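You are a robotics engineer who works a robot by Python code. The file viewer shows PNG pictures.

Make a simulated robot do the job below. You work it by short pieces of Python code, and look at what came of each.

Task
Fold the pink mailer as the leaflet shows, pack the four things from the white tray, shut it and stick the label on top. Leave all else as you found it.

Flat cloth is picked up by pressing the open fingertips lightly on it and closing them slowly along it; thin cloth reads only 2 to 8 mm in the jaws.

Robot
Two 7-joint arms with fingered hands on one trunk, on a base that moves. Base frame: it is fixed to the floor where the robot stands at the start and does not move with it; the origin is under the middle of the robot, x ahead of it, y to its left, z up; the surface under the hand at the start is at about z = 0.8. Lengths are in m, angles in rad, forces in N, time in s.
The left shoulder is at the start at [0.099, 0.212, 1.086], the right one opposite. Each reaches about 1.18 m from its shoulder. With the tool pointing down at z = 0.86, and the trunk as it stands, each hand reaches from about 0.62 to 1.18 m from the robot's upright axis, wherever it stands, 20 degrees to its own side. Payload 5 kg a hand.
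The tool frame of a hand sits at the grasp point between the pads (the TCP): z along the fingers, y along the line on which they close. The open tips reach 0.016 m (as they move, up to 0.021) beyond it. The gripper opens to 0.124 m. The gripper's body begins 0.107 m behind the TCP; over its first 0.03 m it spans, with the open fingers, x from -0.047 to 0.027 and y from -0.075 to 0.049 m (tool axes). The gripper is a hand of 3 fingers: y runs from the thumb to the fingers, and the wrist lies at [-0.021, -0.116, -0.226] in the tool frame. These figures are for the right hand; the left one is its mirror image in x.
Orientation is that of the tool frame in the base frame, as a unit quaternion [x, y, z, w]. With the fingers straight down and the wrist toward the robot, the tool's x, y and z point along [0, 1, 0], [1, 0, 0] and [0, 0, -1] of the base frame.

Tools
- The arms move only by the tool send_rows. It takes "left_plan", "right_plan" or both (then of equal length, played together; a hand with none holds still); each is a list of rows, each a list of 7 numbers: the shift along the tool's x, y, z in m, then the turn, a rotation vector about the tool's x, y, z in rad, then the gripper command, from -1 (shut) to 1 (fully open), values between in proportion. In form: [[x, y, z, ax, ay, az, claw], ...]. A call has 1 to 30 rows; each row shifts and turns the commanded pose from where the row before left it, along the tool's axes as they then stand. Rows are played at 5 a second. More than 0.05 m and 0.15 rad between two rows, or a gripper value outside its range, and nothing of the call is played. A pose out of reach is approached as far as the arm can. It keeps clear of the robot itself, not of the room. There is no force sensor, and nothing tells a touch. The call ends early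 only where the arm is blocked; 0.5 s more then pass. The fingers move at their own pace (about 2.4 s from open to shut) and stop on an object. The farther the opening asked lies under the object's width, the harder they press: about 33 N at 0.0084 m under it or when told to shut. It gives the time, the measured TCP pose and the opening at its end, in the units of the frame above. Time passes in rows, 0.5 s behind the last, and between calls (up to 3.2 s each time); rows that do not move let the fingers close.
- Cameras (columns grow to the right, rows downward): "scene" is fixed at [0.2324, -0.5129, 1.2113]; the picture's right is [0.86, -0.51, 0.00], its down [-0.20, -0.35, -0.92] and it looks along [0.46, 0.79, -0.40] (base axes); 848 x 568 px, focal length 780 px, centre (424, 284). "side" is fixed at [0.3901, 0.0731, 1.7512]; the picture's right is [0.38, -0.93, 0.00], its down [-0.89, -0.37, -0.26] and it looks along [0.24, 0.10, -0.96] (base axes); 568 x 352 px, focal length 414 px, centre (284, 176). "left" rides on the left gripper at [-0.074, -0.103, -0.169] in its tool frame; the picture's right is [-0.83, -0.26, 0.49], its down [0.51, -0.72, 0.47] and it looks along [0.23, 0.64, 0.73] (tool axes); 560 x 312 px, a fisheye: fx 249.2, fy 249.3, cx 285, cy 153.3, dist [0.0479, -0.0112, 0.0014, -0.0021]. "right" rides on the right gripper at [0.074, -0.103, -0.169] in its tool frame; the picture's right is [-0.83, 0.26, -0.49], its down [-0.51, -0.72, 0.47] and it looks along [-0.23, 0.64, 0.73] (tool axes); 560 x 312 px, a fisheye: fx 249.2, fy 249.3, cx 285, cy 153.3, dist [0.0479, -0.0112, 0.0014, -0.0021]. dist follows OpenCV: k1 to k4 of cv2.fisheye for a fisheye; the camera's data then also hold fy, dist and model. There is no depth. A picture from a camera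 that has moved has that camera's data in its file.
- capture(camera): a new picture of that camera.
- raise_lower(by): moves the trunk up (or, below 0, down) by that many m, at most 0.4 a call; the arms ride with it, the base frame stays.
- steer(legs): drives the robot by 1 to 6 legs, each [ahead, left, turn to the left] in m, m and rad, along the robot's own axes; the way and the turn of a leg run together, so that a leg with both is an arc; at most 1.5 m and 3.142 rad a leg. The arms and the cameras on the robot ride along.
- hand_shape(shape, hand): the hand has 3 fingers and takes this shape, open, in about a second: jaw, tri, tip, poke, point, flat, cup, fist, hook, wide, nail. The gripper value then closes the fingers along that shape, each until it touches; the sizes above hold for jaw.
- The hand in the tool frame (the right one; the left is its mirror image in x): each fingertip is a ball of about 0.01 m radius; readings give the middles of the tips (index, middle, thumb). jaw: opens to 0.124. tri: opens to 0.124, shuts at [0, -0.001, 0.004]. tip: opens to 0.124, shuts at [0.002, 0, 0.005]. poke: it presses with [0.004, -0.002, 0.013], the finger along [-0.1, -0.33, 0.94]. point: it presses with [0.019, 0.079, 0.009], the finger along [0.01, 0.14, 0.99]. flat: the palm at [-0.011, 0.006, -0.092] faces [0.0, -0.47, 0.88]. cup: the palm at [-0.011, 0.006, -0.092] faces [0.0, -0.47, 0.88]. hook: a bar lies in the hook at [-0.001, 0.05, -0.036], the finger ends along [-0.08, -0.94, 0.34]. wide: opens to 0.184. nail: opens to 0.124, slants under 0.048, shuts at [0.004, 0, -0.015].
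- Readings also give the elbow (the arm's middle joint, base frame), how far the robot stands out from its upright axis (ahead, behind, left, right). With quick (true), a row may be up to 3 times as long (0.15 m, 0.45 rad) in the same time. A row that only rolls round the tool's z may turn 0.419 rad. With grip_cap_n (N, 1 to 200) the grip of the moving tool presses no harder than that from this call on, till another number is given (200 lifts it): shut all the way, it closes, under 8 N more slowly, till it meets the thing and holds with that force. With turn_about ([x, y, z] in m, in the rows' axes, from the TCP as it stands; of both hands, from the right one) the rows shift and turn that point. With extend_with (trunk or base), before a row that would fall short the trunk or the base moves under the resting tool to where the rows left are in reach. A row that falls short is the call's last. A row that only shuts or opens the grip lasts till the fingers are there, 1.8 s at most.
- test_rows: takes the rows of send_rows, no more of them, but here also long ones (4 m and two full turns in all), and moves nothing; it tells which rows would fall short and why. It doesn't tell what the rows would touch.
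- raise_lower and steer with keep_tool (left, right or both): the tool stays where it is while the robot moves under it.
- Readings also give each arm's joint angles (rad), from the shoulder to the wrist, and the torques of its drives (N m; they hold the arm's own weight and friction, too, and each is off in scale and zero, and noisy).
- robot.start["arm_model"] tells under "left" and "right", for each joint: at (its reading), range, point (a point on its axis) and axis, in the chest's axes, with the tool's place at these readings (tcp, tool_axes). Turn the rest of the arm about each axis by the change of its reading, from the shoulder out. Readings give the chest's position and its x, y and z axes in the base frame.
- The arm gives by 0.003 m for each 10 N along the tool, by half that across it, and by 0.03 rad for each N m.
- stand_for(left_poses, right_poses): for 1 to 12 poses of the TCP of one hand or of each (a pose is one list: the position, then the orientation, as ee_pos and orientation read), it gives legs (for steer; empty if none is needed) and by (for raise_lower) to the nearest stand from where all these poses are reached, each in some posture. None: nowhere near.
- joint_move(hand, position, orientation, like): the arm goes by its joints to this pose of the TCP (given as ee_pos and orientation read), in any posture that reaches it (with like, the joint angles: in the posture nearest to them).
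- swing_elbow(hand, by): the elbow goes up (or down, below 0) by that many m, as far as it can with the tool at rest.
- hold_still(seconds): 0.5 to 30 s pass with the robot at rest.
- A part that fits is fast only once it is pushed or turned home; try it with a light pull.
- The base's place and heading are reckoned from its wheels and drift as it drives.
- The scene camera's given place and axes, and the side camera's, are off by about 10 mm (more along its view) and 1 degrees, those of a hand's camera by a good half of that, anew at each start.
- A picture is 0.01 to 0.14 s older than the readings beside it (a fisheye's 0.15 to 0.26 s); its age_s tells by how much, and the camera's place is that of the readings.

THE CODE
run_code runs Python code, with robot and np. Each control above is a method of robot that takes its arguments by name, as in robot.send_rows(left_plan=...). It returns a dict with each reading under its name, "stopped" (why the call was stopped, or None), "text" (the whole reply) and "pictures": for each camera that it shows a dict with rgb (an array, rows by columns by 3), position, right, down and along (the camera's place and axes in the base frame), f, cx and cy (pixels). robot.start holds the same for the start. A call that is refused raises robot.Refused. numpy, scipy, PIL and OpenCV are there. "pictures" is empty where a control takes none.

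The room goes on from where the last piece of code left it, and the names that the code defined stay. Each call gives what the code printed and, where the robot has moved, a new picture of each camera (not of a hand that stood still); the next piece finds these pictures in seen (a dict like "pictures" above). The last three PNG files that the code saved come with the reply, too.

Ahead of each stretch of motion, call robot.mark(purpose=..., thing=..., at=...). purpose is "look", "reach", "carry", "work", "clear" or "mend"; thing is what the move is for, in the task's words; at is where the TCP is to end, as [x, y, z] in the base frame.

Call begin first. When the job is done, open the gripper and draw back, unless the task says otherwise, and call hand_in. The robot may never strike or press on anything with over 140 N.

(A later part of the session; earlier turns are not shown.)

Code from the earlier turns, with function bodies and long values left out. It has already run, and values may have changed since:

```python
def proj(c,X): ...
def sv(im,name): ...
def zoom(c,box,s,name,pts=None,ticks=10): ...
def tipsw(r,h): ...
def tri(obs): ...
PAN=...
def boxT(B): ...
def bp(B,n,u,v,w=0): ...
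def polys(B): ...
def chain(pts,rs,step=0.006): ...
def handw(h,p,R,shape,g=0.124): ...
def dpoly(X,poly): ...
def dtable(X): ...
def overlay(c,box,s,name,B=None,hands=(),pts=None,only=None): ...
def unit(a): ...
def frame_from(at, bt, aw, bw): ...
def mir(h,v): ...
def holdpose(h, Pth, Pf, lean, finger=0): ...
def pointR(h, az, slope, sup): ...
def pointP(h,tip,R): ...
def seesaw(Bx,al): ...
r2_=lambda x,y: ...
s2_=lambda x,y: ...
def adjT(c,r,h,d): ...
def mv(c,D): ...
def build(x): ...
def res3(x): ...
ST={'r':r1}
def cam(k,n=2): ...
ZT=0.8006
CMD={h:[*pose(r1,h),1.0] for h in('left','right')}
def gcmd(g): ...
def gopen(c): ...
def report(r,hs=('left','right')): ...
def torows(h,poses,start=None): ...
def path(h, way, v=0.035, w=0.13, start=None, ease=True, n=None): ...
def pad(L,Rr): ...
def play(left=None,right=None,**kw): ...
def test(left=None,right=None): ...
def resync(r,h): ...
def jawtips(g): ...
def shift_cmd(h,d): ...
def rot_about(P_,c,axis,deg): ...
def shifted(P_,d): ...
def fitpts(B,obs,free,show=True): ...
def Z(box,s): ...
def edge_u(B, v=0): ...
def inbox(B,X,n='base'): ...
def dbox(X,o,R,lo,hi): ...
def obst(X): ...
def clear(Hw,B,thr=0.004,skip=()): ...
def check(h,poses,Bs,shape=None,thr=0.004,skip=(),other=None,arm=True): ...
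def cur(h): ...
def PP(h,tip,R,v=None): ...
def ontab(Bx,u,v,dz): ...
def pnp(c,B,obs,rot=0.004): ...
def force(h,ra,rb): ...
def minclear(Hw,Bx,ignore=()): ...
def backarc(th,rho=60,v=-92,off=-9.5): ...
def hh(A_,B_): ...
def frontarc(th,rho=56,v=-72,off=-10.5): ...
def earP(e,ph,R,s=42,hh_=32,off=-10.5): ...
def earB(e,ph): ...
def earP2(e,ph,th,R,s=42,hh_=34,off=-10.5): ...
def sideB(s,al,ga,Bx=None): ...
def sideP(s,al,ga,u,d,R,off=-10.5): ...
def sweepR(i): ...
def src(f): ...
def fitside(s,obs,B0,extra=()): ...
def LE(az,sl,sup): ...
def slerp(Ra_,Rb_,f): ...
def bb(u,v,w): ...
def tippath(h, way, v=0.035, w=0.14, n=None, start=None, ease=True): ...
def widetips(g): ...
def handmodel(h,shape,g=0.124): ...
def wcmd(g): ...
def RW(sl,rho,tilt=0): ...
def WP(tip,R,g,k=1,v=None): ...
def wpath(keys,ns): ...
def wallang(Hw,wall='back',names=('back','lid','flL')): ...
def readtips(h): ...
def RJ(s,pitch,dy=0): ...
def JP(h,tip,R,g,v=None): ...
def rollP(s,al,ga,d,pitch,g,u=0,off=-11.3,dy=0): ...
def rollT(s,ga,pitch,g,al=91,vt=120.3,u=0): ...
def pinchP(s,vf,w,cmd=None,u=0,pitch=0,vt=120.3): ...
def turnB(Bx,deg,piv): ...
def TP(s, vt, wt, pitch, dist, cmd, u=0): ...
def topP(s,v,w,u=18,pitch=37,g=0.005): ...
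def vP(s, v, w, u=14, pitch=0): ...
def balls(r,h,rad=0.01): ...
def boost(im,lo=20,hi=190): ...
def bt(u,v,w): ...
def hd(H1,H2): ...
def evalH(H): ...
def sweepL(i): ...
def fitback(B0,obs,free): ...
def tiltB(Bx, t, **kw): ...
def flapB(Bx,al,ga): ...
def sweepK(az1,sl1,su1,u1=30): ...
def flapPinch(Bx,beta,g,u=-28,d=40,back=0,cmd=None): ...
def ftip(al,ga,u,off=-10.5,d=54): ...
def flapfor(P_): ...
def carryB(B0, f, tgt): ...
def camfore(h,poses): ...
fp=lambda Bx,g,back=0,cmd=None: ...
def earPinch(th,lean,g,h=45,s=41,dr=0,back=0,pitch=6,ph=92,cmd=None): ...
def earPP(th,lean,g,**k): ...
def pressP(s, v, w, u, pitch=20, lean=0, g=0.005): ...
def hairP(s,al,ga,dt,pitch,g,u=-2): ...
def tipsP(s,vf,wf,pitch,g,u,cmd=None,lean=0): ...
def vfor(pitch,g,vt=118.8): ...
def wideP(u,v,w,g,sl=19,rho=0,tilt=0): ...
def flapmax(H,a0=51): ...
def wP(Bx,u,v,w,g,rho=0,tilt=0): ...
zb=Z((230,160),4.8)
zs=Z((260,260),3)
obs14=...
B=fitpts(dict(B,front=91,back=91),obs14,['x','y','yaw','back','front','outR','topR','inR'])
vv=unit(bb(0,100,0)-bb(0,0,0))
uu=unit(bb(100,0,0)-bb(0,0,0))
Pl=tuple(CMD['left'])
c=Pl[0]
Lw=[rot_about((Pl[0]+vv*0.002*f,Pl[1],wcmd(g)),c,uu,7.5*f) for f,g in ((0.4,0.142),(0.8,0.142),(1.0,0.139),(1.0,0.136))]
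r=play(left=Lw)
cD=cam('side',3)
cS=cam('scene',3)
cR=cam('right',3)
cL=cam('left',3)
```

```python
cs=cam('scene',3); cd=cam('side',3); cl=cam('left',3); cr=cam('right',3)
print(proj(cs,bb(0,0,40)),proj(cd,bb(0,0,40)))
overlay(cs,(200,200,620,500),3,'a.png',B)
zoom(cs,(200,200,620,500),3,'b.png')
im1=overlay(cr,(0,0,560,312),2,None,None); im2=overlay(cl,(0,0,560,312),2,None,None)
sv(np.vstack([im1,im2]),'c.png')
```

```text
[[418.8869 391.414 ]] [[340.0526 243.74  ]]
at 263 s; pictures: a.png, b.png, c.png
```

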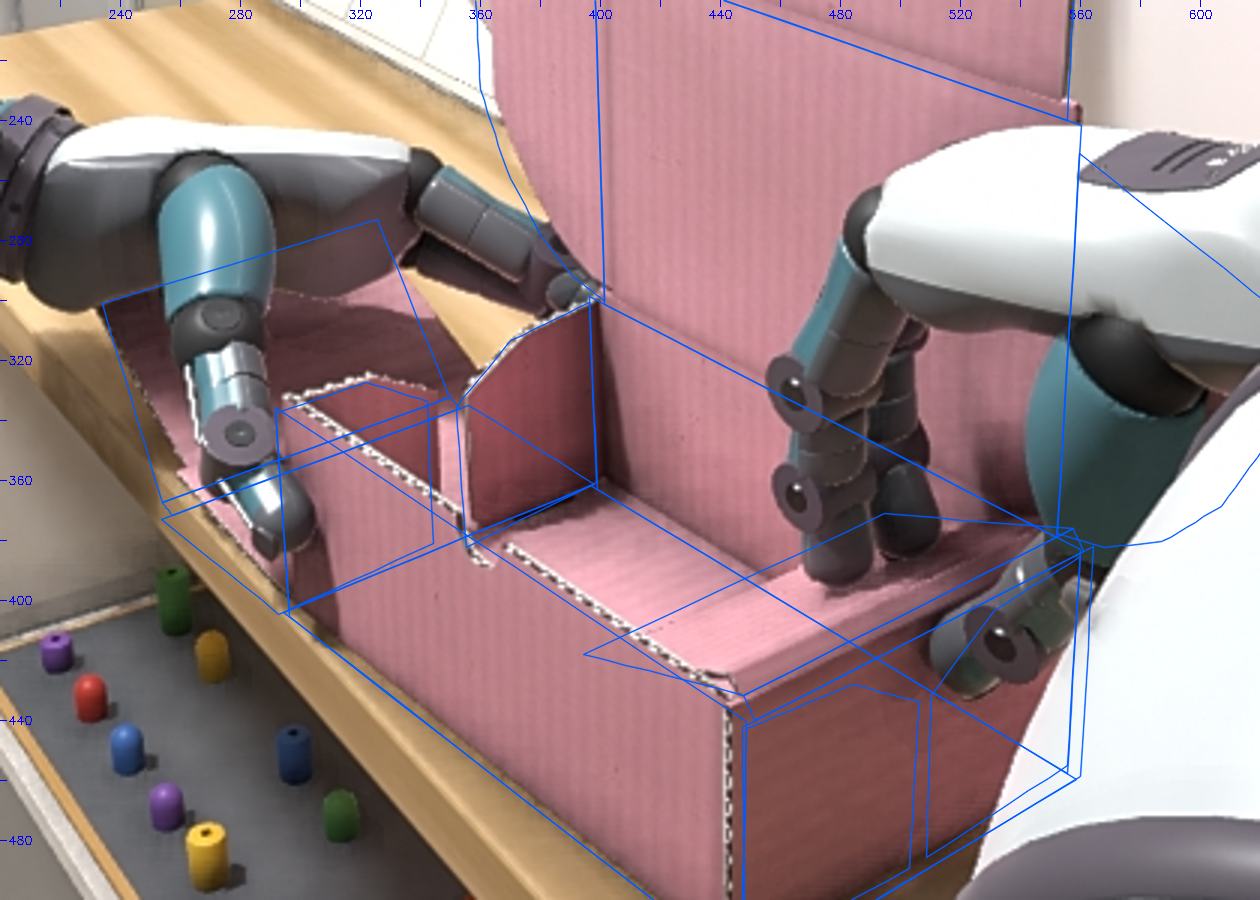

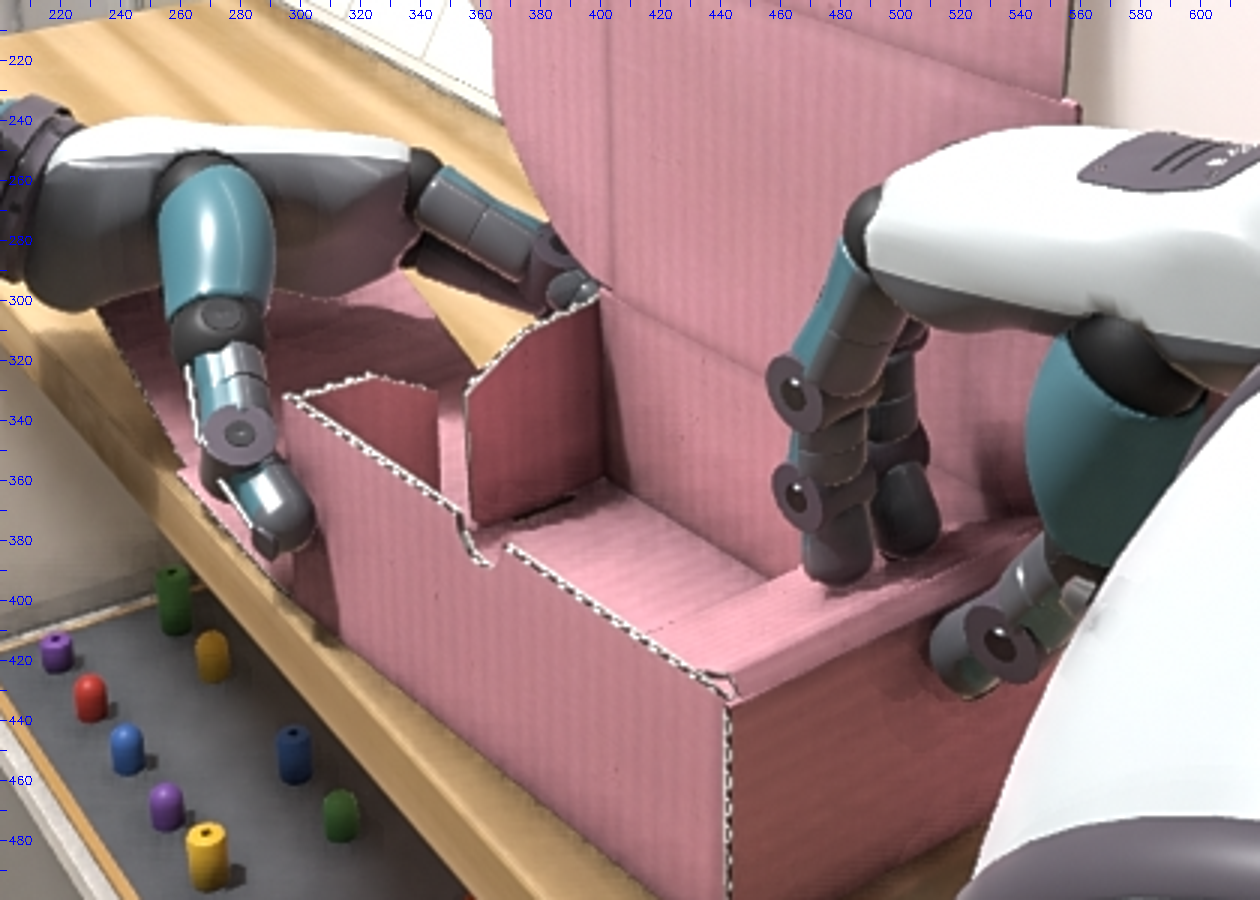

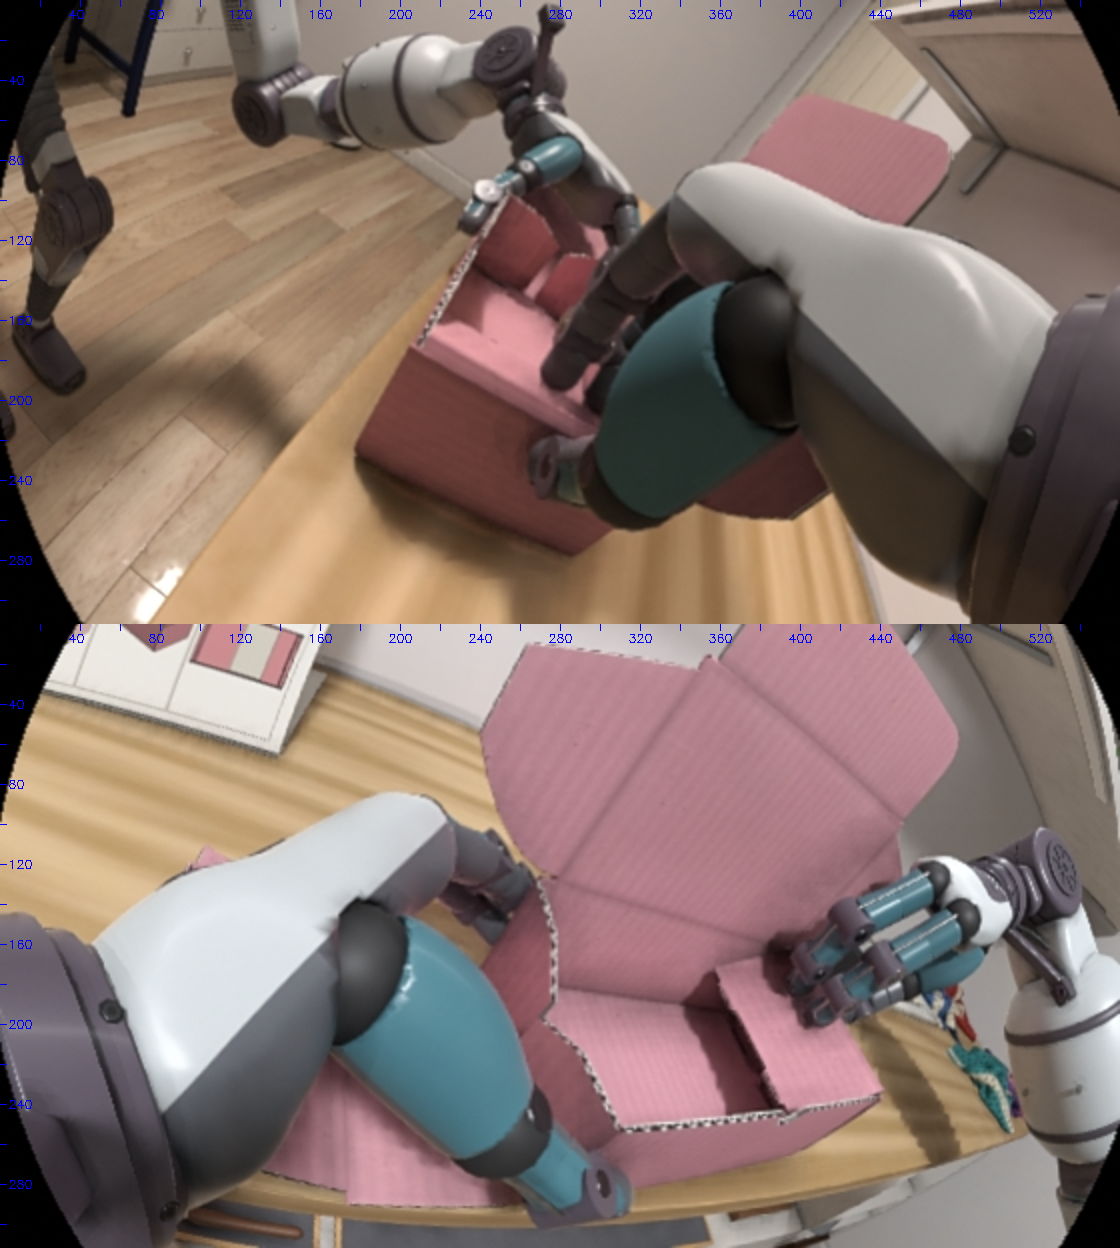

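```python
for k,v in PAN.items(): print(k,v)
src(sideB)
zoom(cd,(260,160,440,330),6,'a.png')
zoom(cs,(400,380,580,568),6,'b.png')
zoom(cl,(330,130,470,270),7,'c.png')
```

```text
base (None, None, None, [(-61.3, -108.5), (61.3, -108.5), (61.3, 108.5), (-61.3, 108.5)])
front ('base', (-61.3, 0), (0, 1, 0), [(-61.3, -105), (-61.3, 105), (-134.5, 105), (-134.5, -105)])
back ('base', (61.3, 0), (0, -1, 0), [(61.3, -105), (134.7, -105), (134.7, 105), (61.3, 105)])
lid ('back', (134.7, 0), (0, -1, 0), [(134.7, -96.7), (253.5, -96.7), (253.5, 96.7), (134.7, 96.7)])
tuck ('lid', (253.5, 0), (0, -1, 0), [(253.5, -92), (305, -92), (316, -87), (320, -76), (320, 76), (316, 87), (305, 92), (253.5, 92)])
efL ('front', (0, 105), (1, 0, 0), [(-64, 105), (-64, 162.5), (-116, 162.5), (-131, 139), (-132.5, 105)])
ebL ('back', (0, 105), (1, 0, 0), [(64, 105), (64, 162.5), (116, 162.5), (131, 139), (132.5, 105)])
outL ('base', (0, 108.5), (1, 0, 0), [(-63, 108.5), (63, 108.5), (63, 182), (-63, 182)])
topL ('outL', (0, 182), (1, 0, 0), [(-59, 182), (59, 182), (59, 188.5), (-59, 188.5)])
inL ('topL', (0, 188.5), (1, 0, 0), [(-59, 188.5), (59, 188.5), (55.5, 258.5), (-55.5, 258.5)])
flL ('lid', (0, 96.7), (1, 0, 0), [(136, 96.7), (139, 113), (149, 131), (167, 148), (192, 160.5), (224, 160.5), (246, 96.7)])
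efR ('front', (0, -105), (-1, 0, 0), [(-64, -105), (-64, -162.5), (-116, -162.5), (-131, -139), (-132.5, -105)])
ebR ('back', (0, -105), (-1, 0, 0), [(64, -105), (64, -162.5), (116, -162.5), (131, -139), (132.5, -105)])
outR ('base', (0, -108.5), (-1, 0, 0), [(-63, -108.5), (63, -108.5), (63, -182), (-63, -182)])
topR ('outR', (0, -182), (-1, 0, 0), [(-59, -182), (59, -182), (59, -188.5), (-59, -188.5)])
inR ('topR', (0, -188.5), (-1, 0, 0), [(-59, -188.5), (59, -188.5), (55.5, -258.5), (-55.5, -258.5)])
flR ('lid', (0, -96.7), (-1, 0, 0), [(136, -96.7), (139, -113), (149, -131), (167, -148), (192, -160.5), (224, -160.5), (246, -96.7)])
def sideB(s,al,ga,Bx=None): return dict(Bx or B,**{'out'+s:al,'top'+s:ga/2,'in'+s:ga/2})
at 263 s; pictures: a.png, b.png, c.png
```

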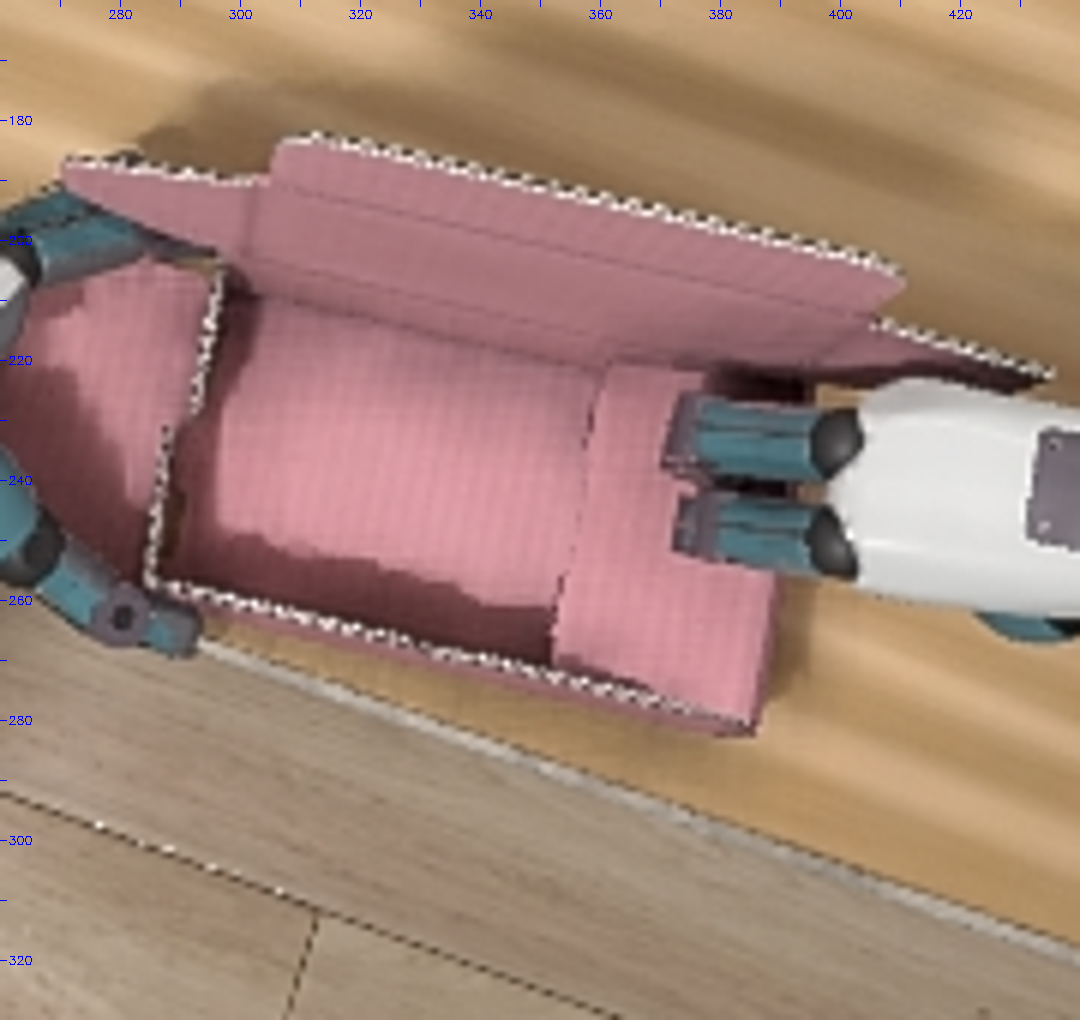

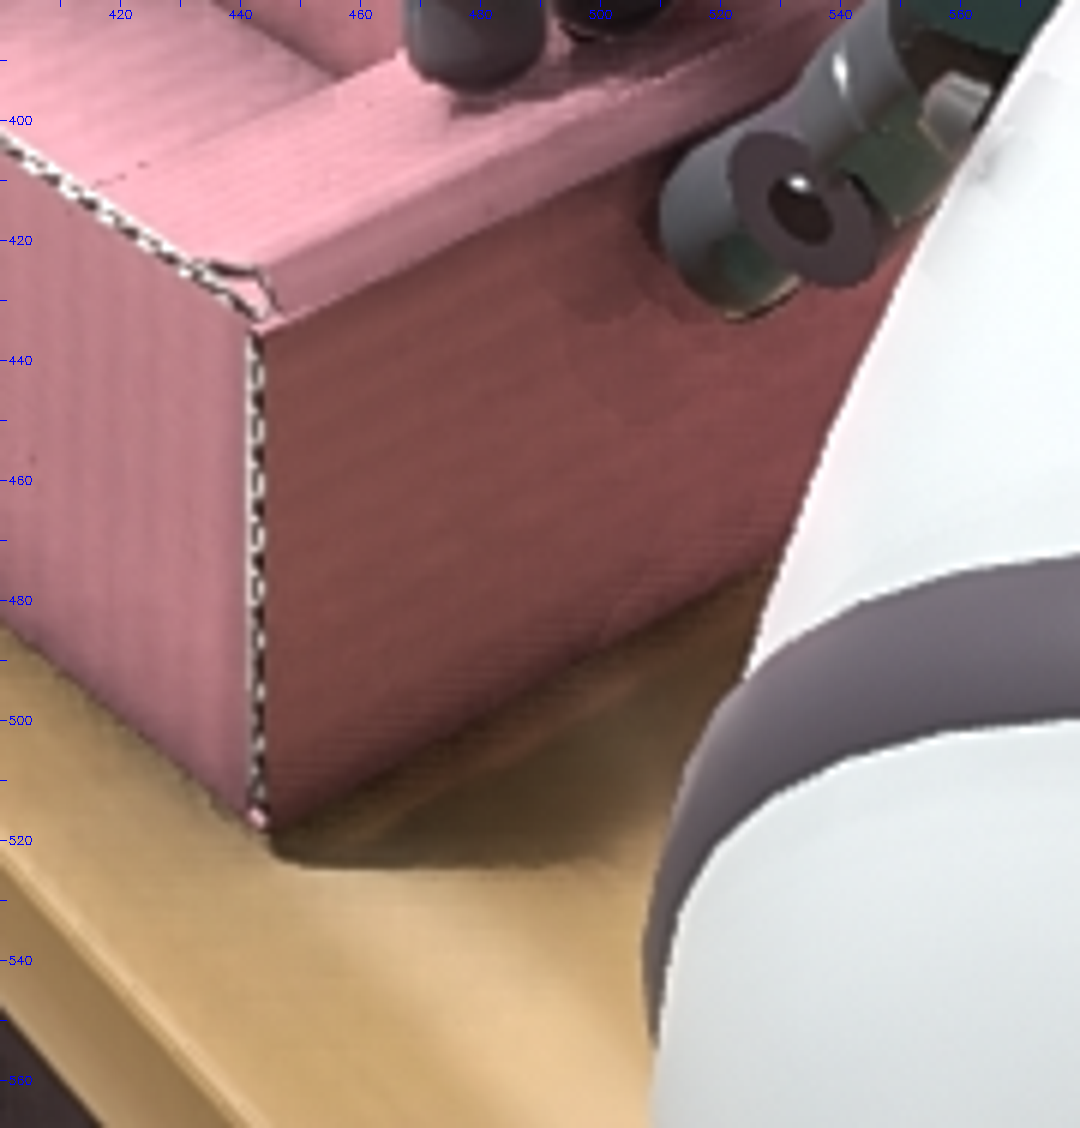

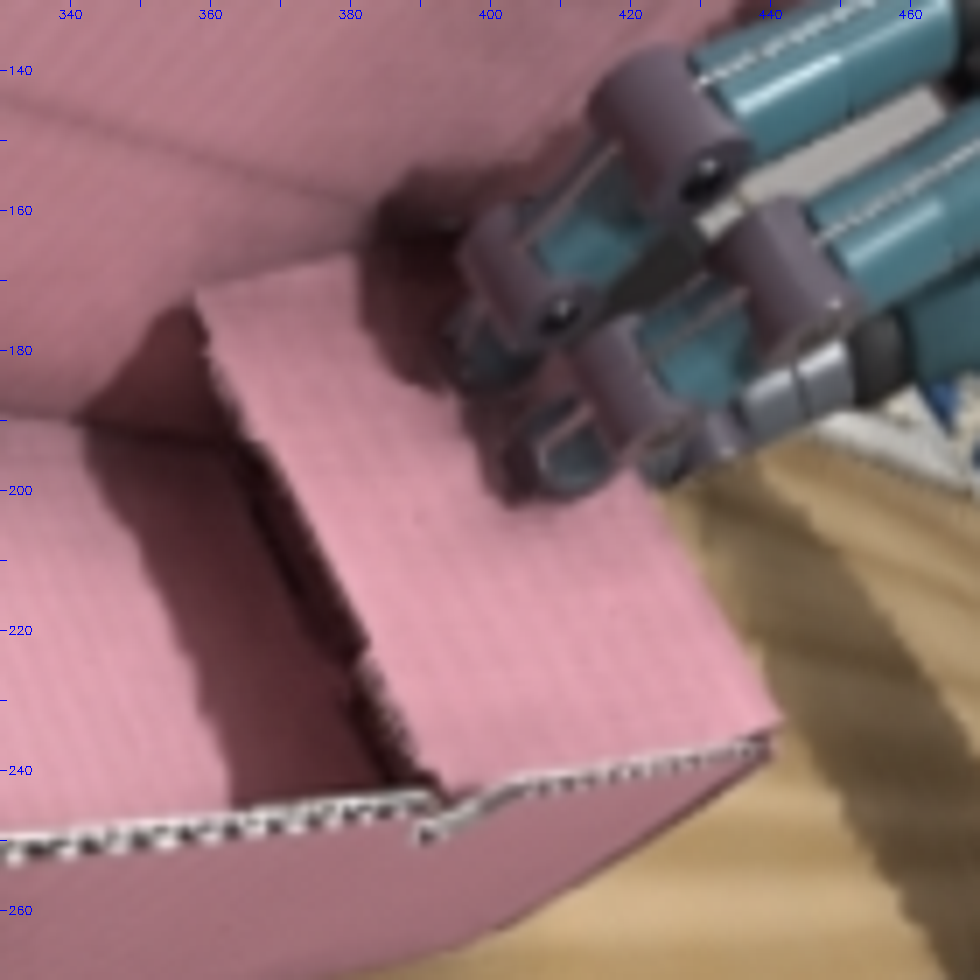

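```python
obs=[(cs,'front',(-134.5,105),(295.7,332.3)),(cs,'back',(134.7,105),(400,296.7)),(cs,'lid',(253.5,-96.7),(559.3,234)),
(cs,'outR',(-63,-182),(442.5,435)),(cs,'outR',(-63,-108.5),(443,517)),(cs,'topR',(-59,-188.5),(443.5,425.5)),
(cs,'base',(60.5,104),(402.3,359.3)),
(cd,'front',(-134.5,105),(285,257)),(cd,'back',(134.7,105),(297,203.5)),(cd,'outR',(-63,-182),(385.3,282)),
(cl,'inR',(55.5,-258.5),(357.7,171.5)),(cl,'topR',(-59,-188.5),(441.5,232.5)),(cd,'inR',(55.5,-258.5),(361.5,220.7))]
B1=fitpts(B,obs,['x','y','yaw','front','back','outR','topR','inR'])
B2=fitpts(B,obs,['x','y','z','rx','ry','yaw','front','back','outR','topR','inR'])
overlay(cs,(260,200,620,540),3,'a.png',B2)
for h in ('left','right'): print(h,np.round(inbox(B2,tipsw(ST['r'],h)),1))
```

```text
{'x': 0.5177, 'y': 0.0033, 'yaw': 9.0, 'front': 91.6, 'back': 90.6, 'outR': 91.7, 'topR': 21.2, 'inR': 96.9} res [2.6 2.  4.1 1.4 2.5 0.5 1.5 1.3 2.8 0.7 1.7 1.7 0.5]
{'x': 0.5174, 'y': 0.0008, 'z': 0.8031, 'rx': -1.0, 'ry': -0.2, 'yaw': 8.9, 'front': 92.1, 'back': 90.3, 'outR': 90.4, 'topR': 55.4, 'inR': 63.2} res [1.3 1.1 0.5 0.5 1.8 1.2 1.7 0.8 2.4 1.1 0.9 1.2 0.4]
left [[ 70.6  88.9  46.6]
 [ 71.8 100.3  26.6]
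 [-71.1  92.1  39.3]]
right [[  -1.3  -80.1   78.6]
 [  22.4  -79.7   78.7]
 [   7.7 -119.3   65. ]]
at 263 s; pictures: a.png
```

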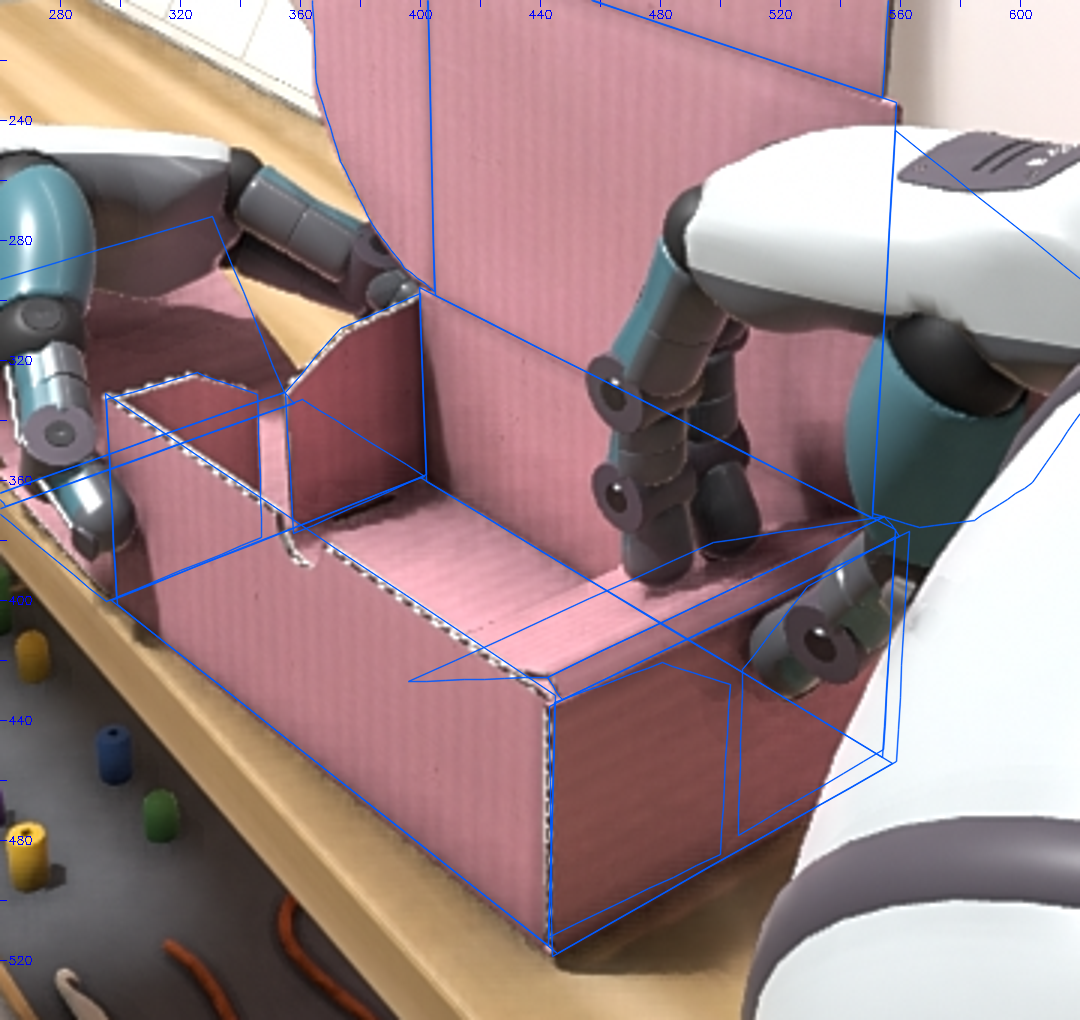

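```python
B=dict(B2,x=0.5175,y=0.0012,z=0.8018,rx=0,ry=0,yaw=8.9,front=91.3,back=90.6,outR=90.8)
way=[tipsP('R',90,87,22,0.0105,8),tipsP('R',97.5,89,24,0.003,6),tipsP('R',97.5,83,24,0.003,6)+(0.006,),tipsP('R',97.5,73,24,0.003,6)+(0.005,)]
Ps=path('right',way,v=0.008)
Ps+= [Ps[-1]]
print(len(Ps))
for P_ in Ps: print(np.round(inbox(B,P_[0]+jawtips(gopen(P_[2]))@P_[1].T),1).ravel())
check('right',Ps,B,skip=('inR','topR','outR'))
```

```text
8
[  -3.5  -81.2   82.7   20.5  -80.3   83.2    4.6 -117.    69.3]
[  -3.9  -89.3   86.3   20.1  -88.5   86.8    4.1 -118.6   75. ]
[  -6.   -97.9   88.3   18.   -97.1   88.9    2.  -119.1   79.4]
[  -6.   -97.9   83.2   18.   -97.1   83.8    2.  -119.1   74.3]
[  -6.   -97.9   78.9   18.   -97.1   79.5    2.  -119.1   70. ]
[  -6.   -97.9   74.6   18.   -97.1   75.2    2.  -119.1   65.7]
[  -6.   -97.9   72.7   18.   -97.1   73.3    2.  -119.1   63.8]
[  -6.   -97.9   72.7   18.   -97.1   73.3    2.  -119.1   63.8]
right 8 {'middle/ebR': (0.2, 6)}
   q range [ 1.71  0.59 -0.81  1.32  1.99 -1.48 -1.14] [ 1.73  0.61 -0.79  1.33  2.03 -1.46 -1.11]
at 263 s; pictures: none, as the robot has not moved
```

```python
robot.mark(purpose='work',thing='pink mailer, right inner wall: press its top down',at=list(map(float,Ps[-1][0])))
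r0=ST['r']
r=play(right=Ps)
print(force('right',r0,r),force('left',r0,r))
for h in ('left','right'): print(h,np.round(inbox(B,tipsw(r,h)),1))
cs=cam('scene',3)
overlay(cs,(400,330,580,540),5,'a.png',None)
```

```text
right p [ 0.5356 -0.1078  0.8746] err mm [-0.9 -0.6 -0. ] deg [-0.3  0.1  0. ] w 0.012 q [ 1.71  0.6  -0.8   1.32  2.03 -1.47 -1.14] tq [63.51, 6.04, 16.51, 9.51, 1.41, 0.6, 0.14]
t 264.9 stopped None chest [-0.1919, 0.0, 1.0983]
[-0.3  4.1 -0.6] [ 4.5 -4.5 -2.2]
left [[ 78.9  89.4  45.4]
 [ 78.5  98.4  24. ]
 [-77.7  91.4  39.9]]
right [[  -5.4  -96.9   74.5]
 [  17.2  -97.7   74.9]
 [   1.6 -119.9   67.6]]
at 265 s; pictures: scene, right, side, a.png
```

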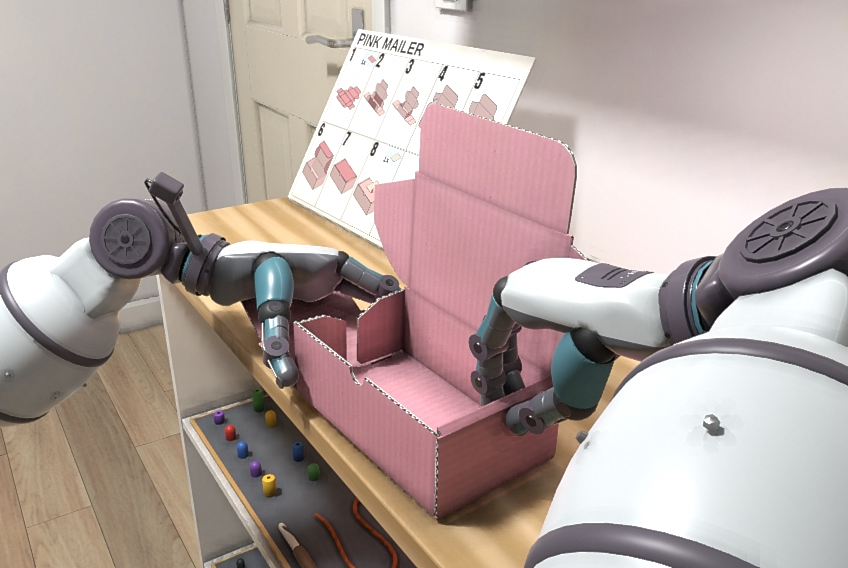

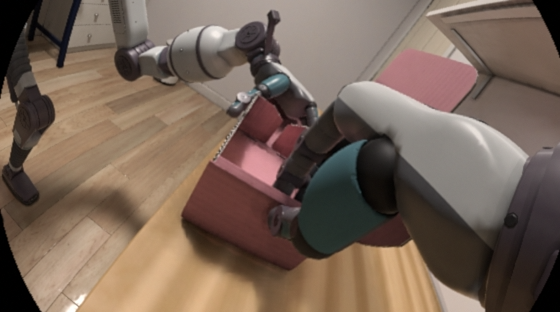

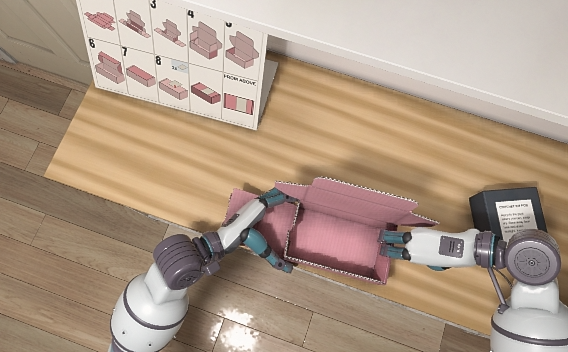

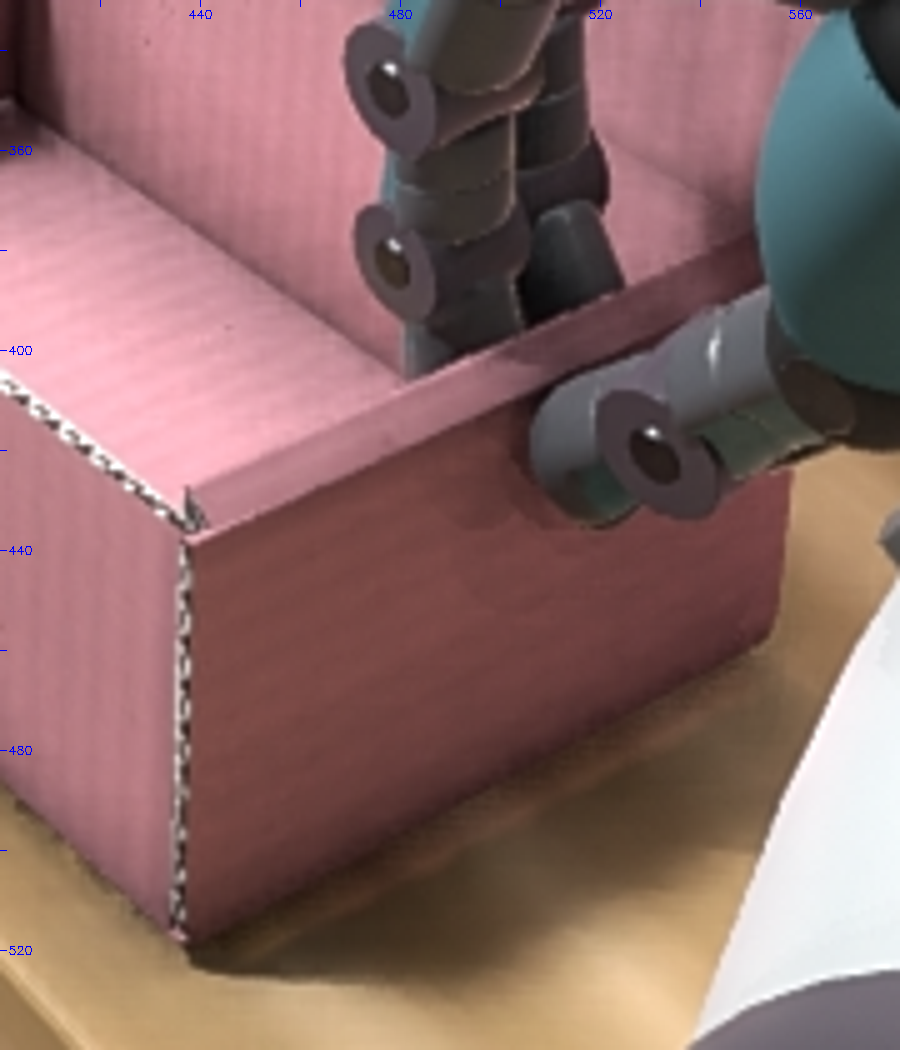

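```python
print(r['text'])
cd=cam('side',3); cl=cam('left',3); cr=cam('right',3)
overlay(cs,(260,200,620,540),3,'a.png',B)
zoom(cd,(240,160,440,300),5,'b.png')
zoom(cl,(240,100,480,290),4.5,'c.png')
```

```text
time: 264.9
left_ee_pos: [0.5034, 0.0924, 0.84]
left_orientation: [0.549, 0.65, -0.34, 0.401]
left_grip_width: 0.136
left_shape: wide
left_fingertips: [[-0.0082, 0.0787, 0.0001], [0.0149, 0.0784, 0.0016], [-0.0014, -0.0779, -0.0007]]
left_joint angles: [0.953, 0.356, -0.105, 1.997, 0.904, -1.105, 0.93]
left_joint torques: [25.72, 9.05, 9.64, 12.07, 0.39, 2.11, -0.23]
left_elbow: [-0.0001, 0.3763, 0.6696]
right_ee_pos: [0.5356, -0.1078, 0.8746]
right_orientation: [-0.076, 0.976, 0.205, -0.017]
right_grip_width: 0.012
right_shape: jaw
right_fingertips: [[0.0064, 0.0131, 0.0039], [-0.0162, 0.0125, 0.0032], [-0.0006, -0.0107, 0.001]]
right_joint angles: [1.707, 0.604, -0.799, 1.316, 2.026, -1.47, -1.141]
right_joint torques: [63.51, 6.04, 16.51, 9.51, 1.41, 0.6, 0.14]
right_elbow: [0.1972, -0.4641, 0.9153]
right joints allow a turn about the tool's z of: [4.014, -1.92]
trunk travel left (down, up): [-0.275, 0.289]
robot x, y, heading: [-0.2767, -0.0016, 0.002]
stands out: [0.923, 0.297, 0.455, 0.558]
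chest position: [-0.1919, 0.0, 1.0983]
chest axes: [[0.8075, 0.0001, -0.5899], [-0.0001, 1.0, 0.0], [0.5899, 0.0, 0.8075]]
at 265 s; pictures: a.png, b.png, c.png
```

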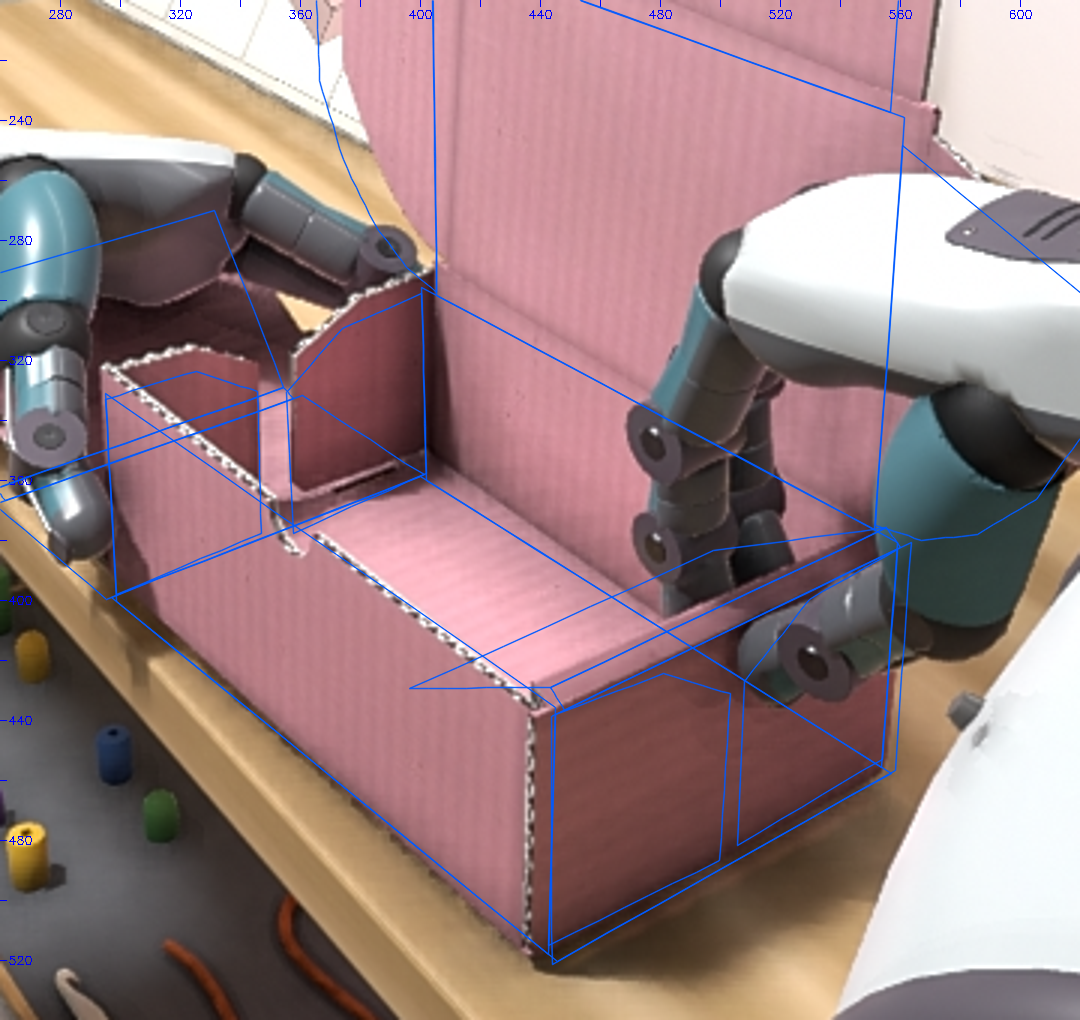

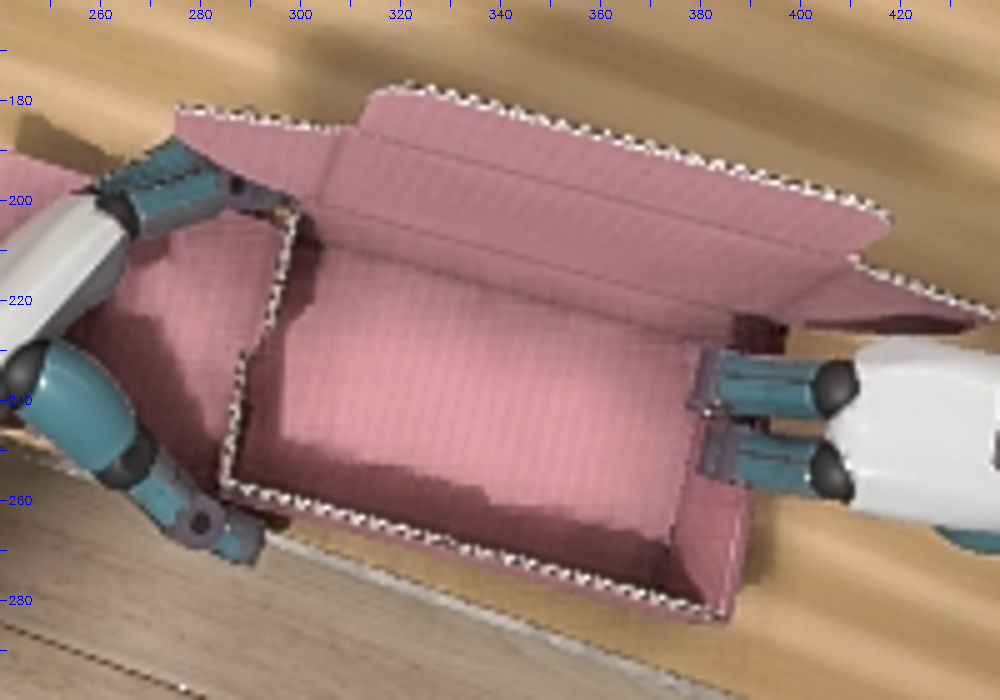

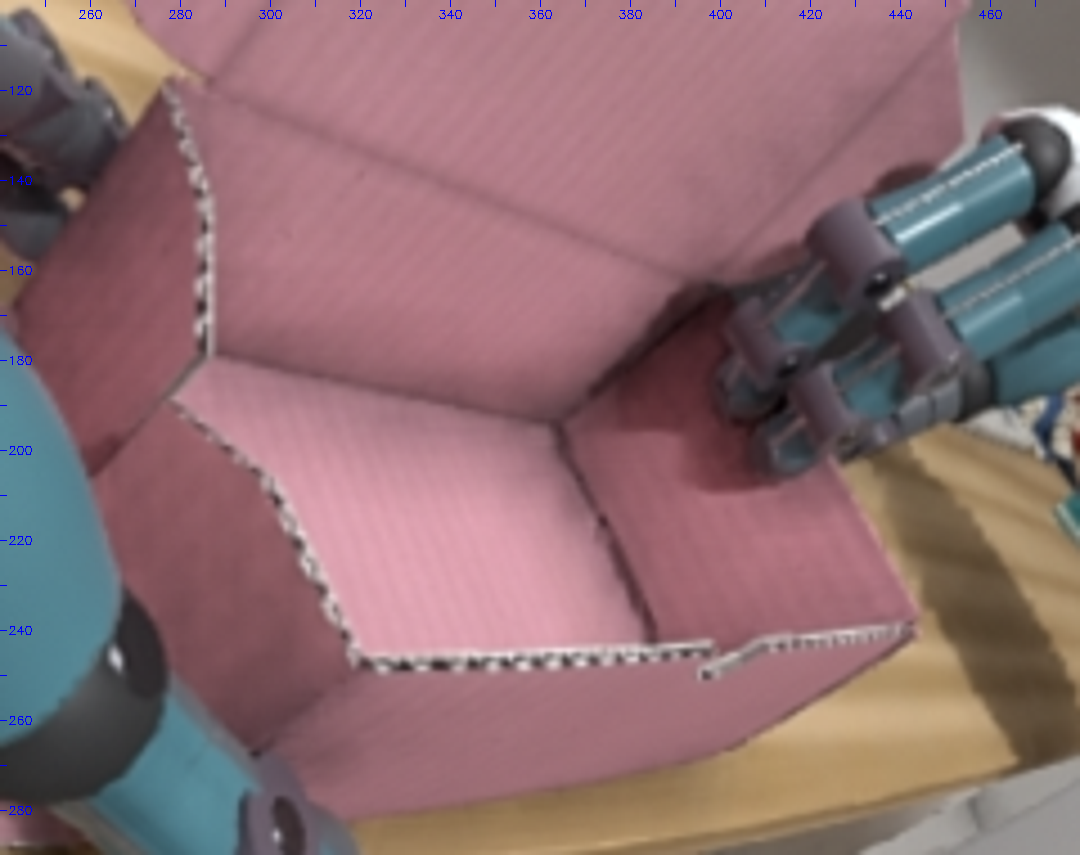

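```python
obs=[(cs,'front',(-134.5,105),(294.7,322.7)),(cs,'back',(134.7,105),(404,288.5)),(cs,'lid',(253.5,-96.7),(572,235)),
(cs,'outR',(-63,-182),(437.3,438)),(cs,'outR',(-63,-108.5),(435.5,517.3)),(cs,'topR',(-59,-188.5),(437.5,427.8)),
(cs,'base',(60.5,104),(403,351)),(cs,'outR',(63,-108.5),(553.5,458)),
(cd,'front',(-134.5,105),(285,256.7)),(cd,'back',(134.7,105),(298.5,201)),(cd,'outR',(-63,-182),(386,283.5)),(cd,'lid',(253.5,-96.7),(410.5,211.5)),
(cl,'back',(134.7,105),(277.5,118)),(cl,'front',(-134.5,105),(319,247)),(cl,'topR',(-59,-188.5),(443.5,236))]
B2=fitpts(dict(B,inR=120),obs,['x','y','z','rx','ry','yaw','front','back','outR','topR','lid'])
B2['inR']=178-B2['topR']
overlay(cs,(260,200,620,540),3,'a.png',B2)
for h in ('left','right'): print(h,np.round(inbox(B2,tipsw(ST['r'],h)),1))
for c_ in [(-61,108),(61,108),(61,-108),(-61,-108)]: print(c_,np.round((bp(B2,'base',*c_)[2]-ZT)*1000,1))
```

```text
{'x': 0.5166, 'y': 0.0032, 'z': 0.8064, 'rx': 1.2, 'ry': -0.2, 'yaw': 6.8, 'front': 88.2, 'back': 92.2, 'outR': 89.6, 'topR': 64.7, 'lid': -8.3} res [3.1 2.4 1.6 0.1 1.3 1.2 3.1 2.1 1.5 0.7 1.1 2.  3.  2.8 1.3]
left [[ 76.5  91.   38.6]
 [ 75.7  99.5  17.1]
 [-80.1  87.2  33.8]]
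right [[  -0.9  -97.6   72. ]
 [  21.7  -97.6   72.3]
 [   6.9 -120.4   65.5]]
(-61, 108) 7.8
(61, 108) 8.3
(61, -108) 3.7
(-61, -108) 3.2
at 265 s; pictures: a.png
```

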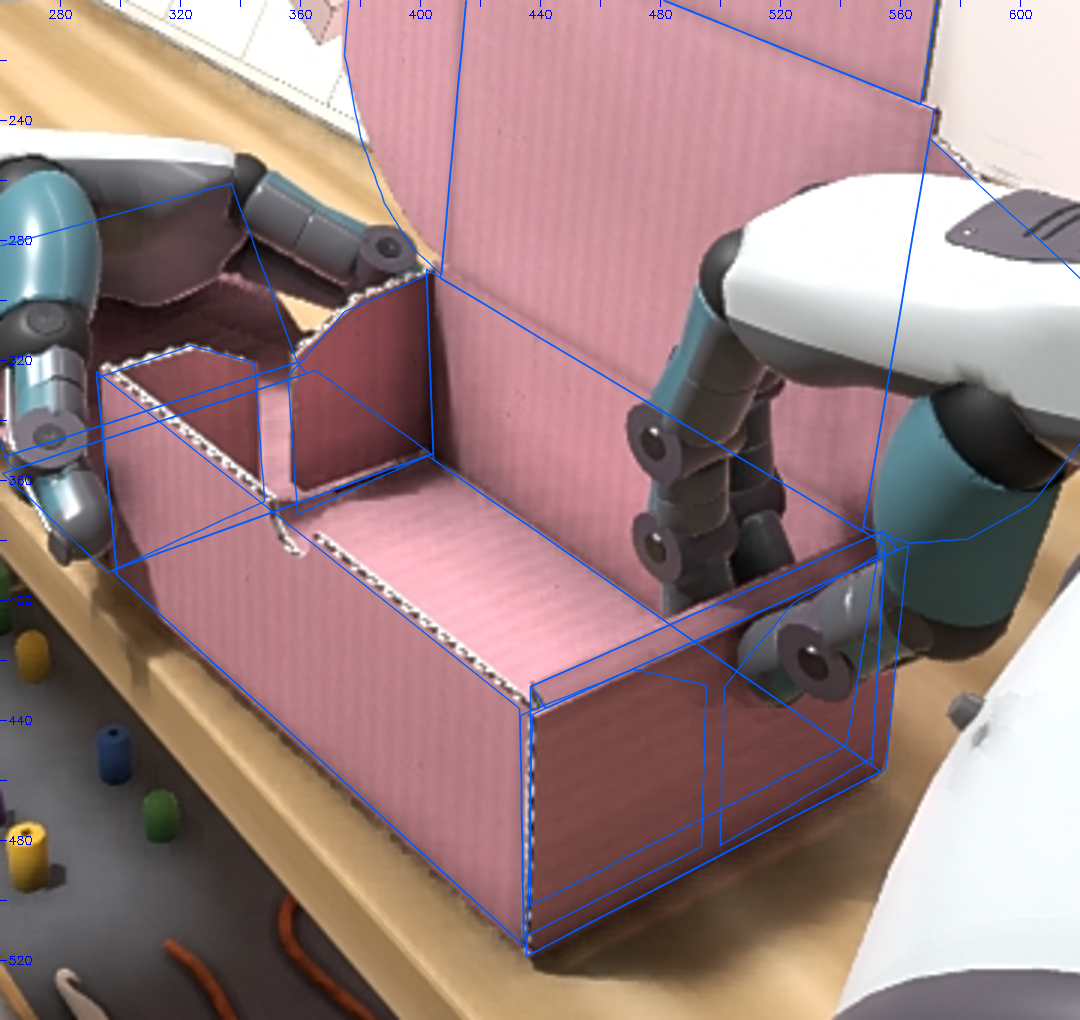

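```python
pc=bp(B2,'base',8,-108,70)
B=dict(B2,rx=0,ry=0,z=0.8018,yaw=7.6,back=88,lid=-1)
d=pc-bb(8,-108,70); B['x']+=d[0]; B['y']+=d[1]
print({k:round(v,4) for k,v in B.items()})
P0=CMD['right']; print(np.round(inbox(B,P0[0]+jawtips(0.003)@P0[1].T),1))
def slideP(s,w,pitch,u,cmd=-1,vm=108.9,g=0.003):
    # the middle of the pinch stays at |v|=vm, w is the fingertips' height
    return tipsP(s,vm-(20.5+g*1000)/2*np.cos(np.radians(pitch)),w,pitch,g,u,cmd)
way=[slideP('R',62,18,10,gcmd(0.002))+(0.006,),slideP('R',50,12,11)+(0.008,),slideP('R',35,8,14)+(0.008,),slideP('R',16,8,17)+(0.008,)]
Ps=path('right',way,v=0.008,w=0.06)
for P_ in Ps: print(np.round(inbox(B,P_[0]+jawtips(0.003)@P_[1].T),1).ravel())
check('right',Ps,B,skip=('inR','topR','outR','efR','ebR'))
```

```text
{'x': np.float64(0.515), 'y': np.float64(0.0014), 'yaw': 7.6, 'back': 88, 'lid': -1, 'ebR': 89, 'front': 88.1709, 'efR': 88, 'efL': 85.731, 'ebL': 93.2564, 'outR': 89.6226, 'topR': 64.6844, 'inR': 113.3156, 'rx': 0, 'z': 0.8018, 'ry': 0, 'outL': 1.0209, 'topL': 18, 'inL': 39.6413}
[[  -1.4  -98.5   72.7]
 [  22.6  -97.2   73.3]
 [   7.1 -119.6   63.8]]
[  -1.6  -98.4   69.4   22.4  -97.2   70.     6.8 -119.8   61.2]
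[  -1.9  -98.2   63.5   22.1  -97.3   64.     6.2 -120.1   56.5]
[  -1.6  -98.    57.1   22.4  -97.1   57.5    6.4 -120.3   51.4]
[  -1.1  -97.9   50.4   22.9  -97.    50.9    6.9 -120.5   46. ]
[   0.4  -97.8   42.6   24.4  -96.9   42.9    8.4 -120.5   39. ]
[   2.   -97.7   34.6   26.   -96.8   34.9   10.  -120.6   31.9]
[   3.2  -97.7   26.9   27.2  -96.8   27.3   11.2 -120.6   24.2]
[   4.5  -97.7   19.3   28.5  -96.8   19.6   12.5 -120.6   16.6]
[   5.   -97.7   15.8   29.   -96.8   16.2   13.  -120.6   13.1]
right 9 {}
   q range [ 1.71  0.61 -0.96  1.33  1.84 -1.46 -1.13] [ 1.78  0.62 -0.81  1.37  2.01 -1.44 -1.05]
at 265 s; pictures: none, as the robot has not moved
```

```python
robot.mark(purpose='work',thing='pink mailer, right inner wall: press it out against the ears and down',at=list(map(float,Ps[-1][0])))
r0=ST['r']
r=play(right=Ps)
print(force('right',r0,r),force('left',r0,r),r['right_fingertips'])
for h in ('left','right'): print(h,np.round(inbox(B,tipsw(r,h)),1))
cs=cam('scene',3); cl=cam('left',3); cd=cam('side',3)
overlay(cs,(260,200,620,540),3,'a.png',B,only=('outR','topR','front','back'))
zoom(cs,(415,400,495,460),12,'b.png')
zoom(cl,(340,130,480,290),6,'c.png')
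```

```text
right p [ 0.5386 -0.1071  0.8486] err mm [-3.8 -1.8 27.5] deg [ 0.9 -0.5  0.3] w 0.0154 q [ 1.78  0.6  -0.92  1.36  1.84 -1.47 -1.06] tq [16.61, 3.55, -6.32, -1.87, -3.86, -0.38, -0.83]
t 267.1 stopped None chest [-0.1982, 0.0003, 1.0977]
[ -0.4 -13.7  52.2] [ 0.8  2.6 -0.2] [[0.0089, 0.0151, 0.0043], [-0.0146, 0.0143, 0.004], [0.002, -0.0073, -0.0005]]
left [[ 73.9  92.8  49.2]
 [ 74.2 101.4  27.5]
 [-81.7  91.3  42.7]]
right [[   0.   -95.1   44.8]
 [  23.6  -95.8   45.2]
 [   7.  -118.    46.2]]
at 267 s; pictures: scene, right, left, side, a.png, b.png, c.png
```

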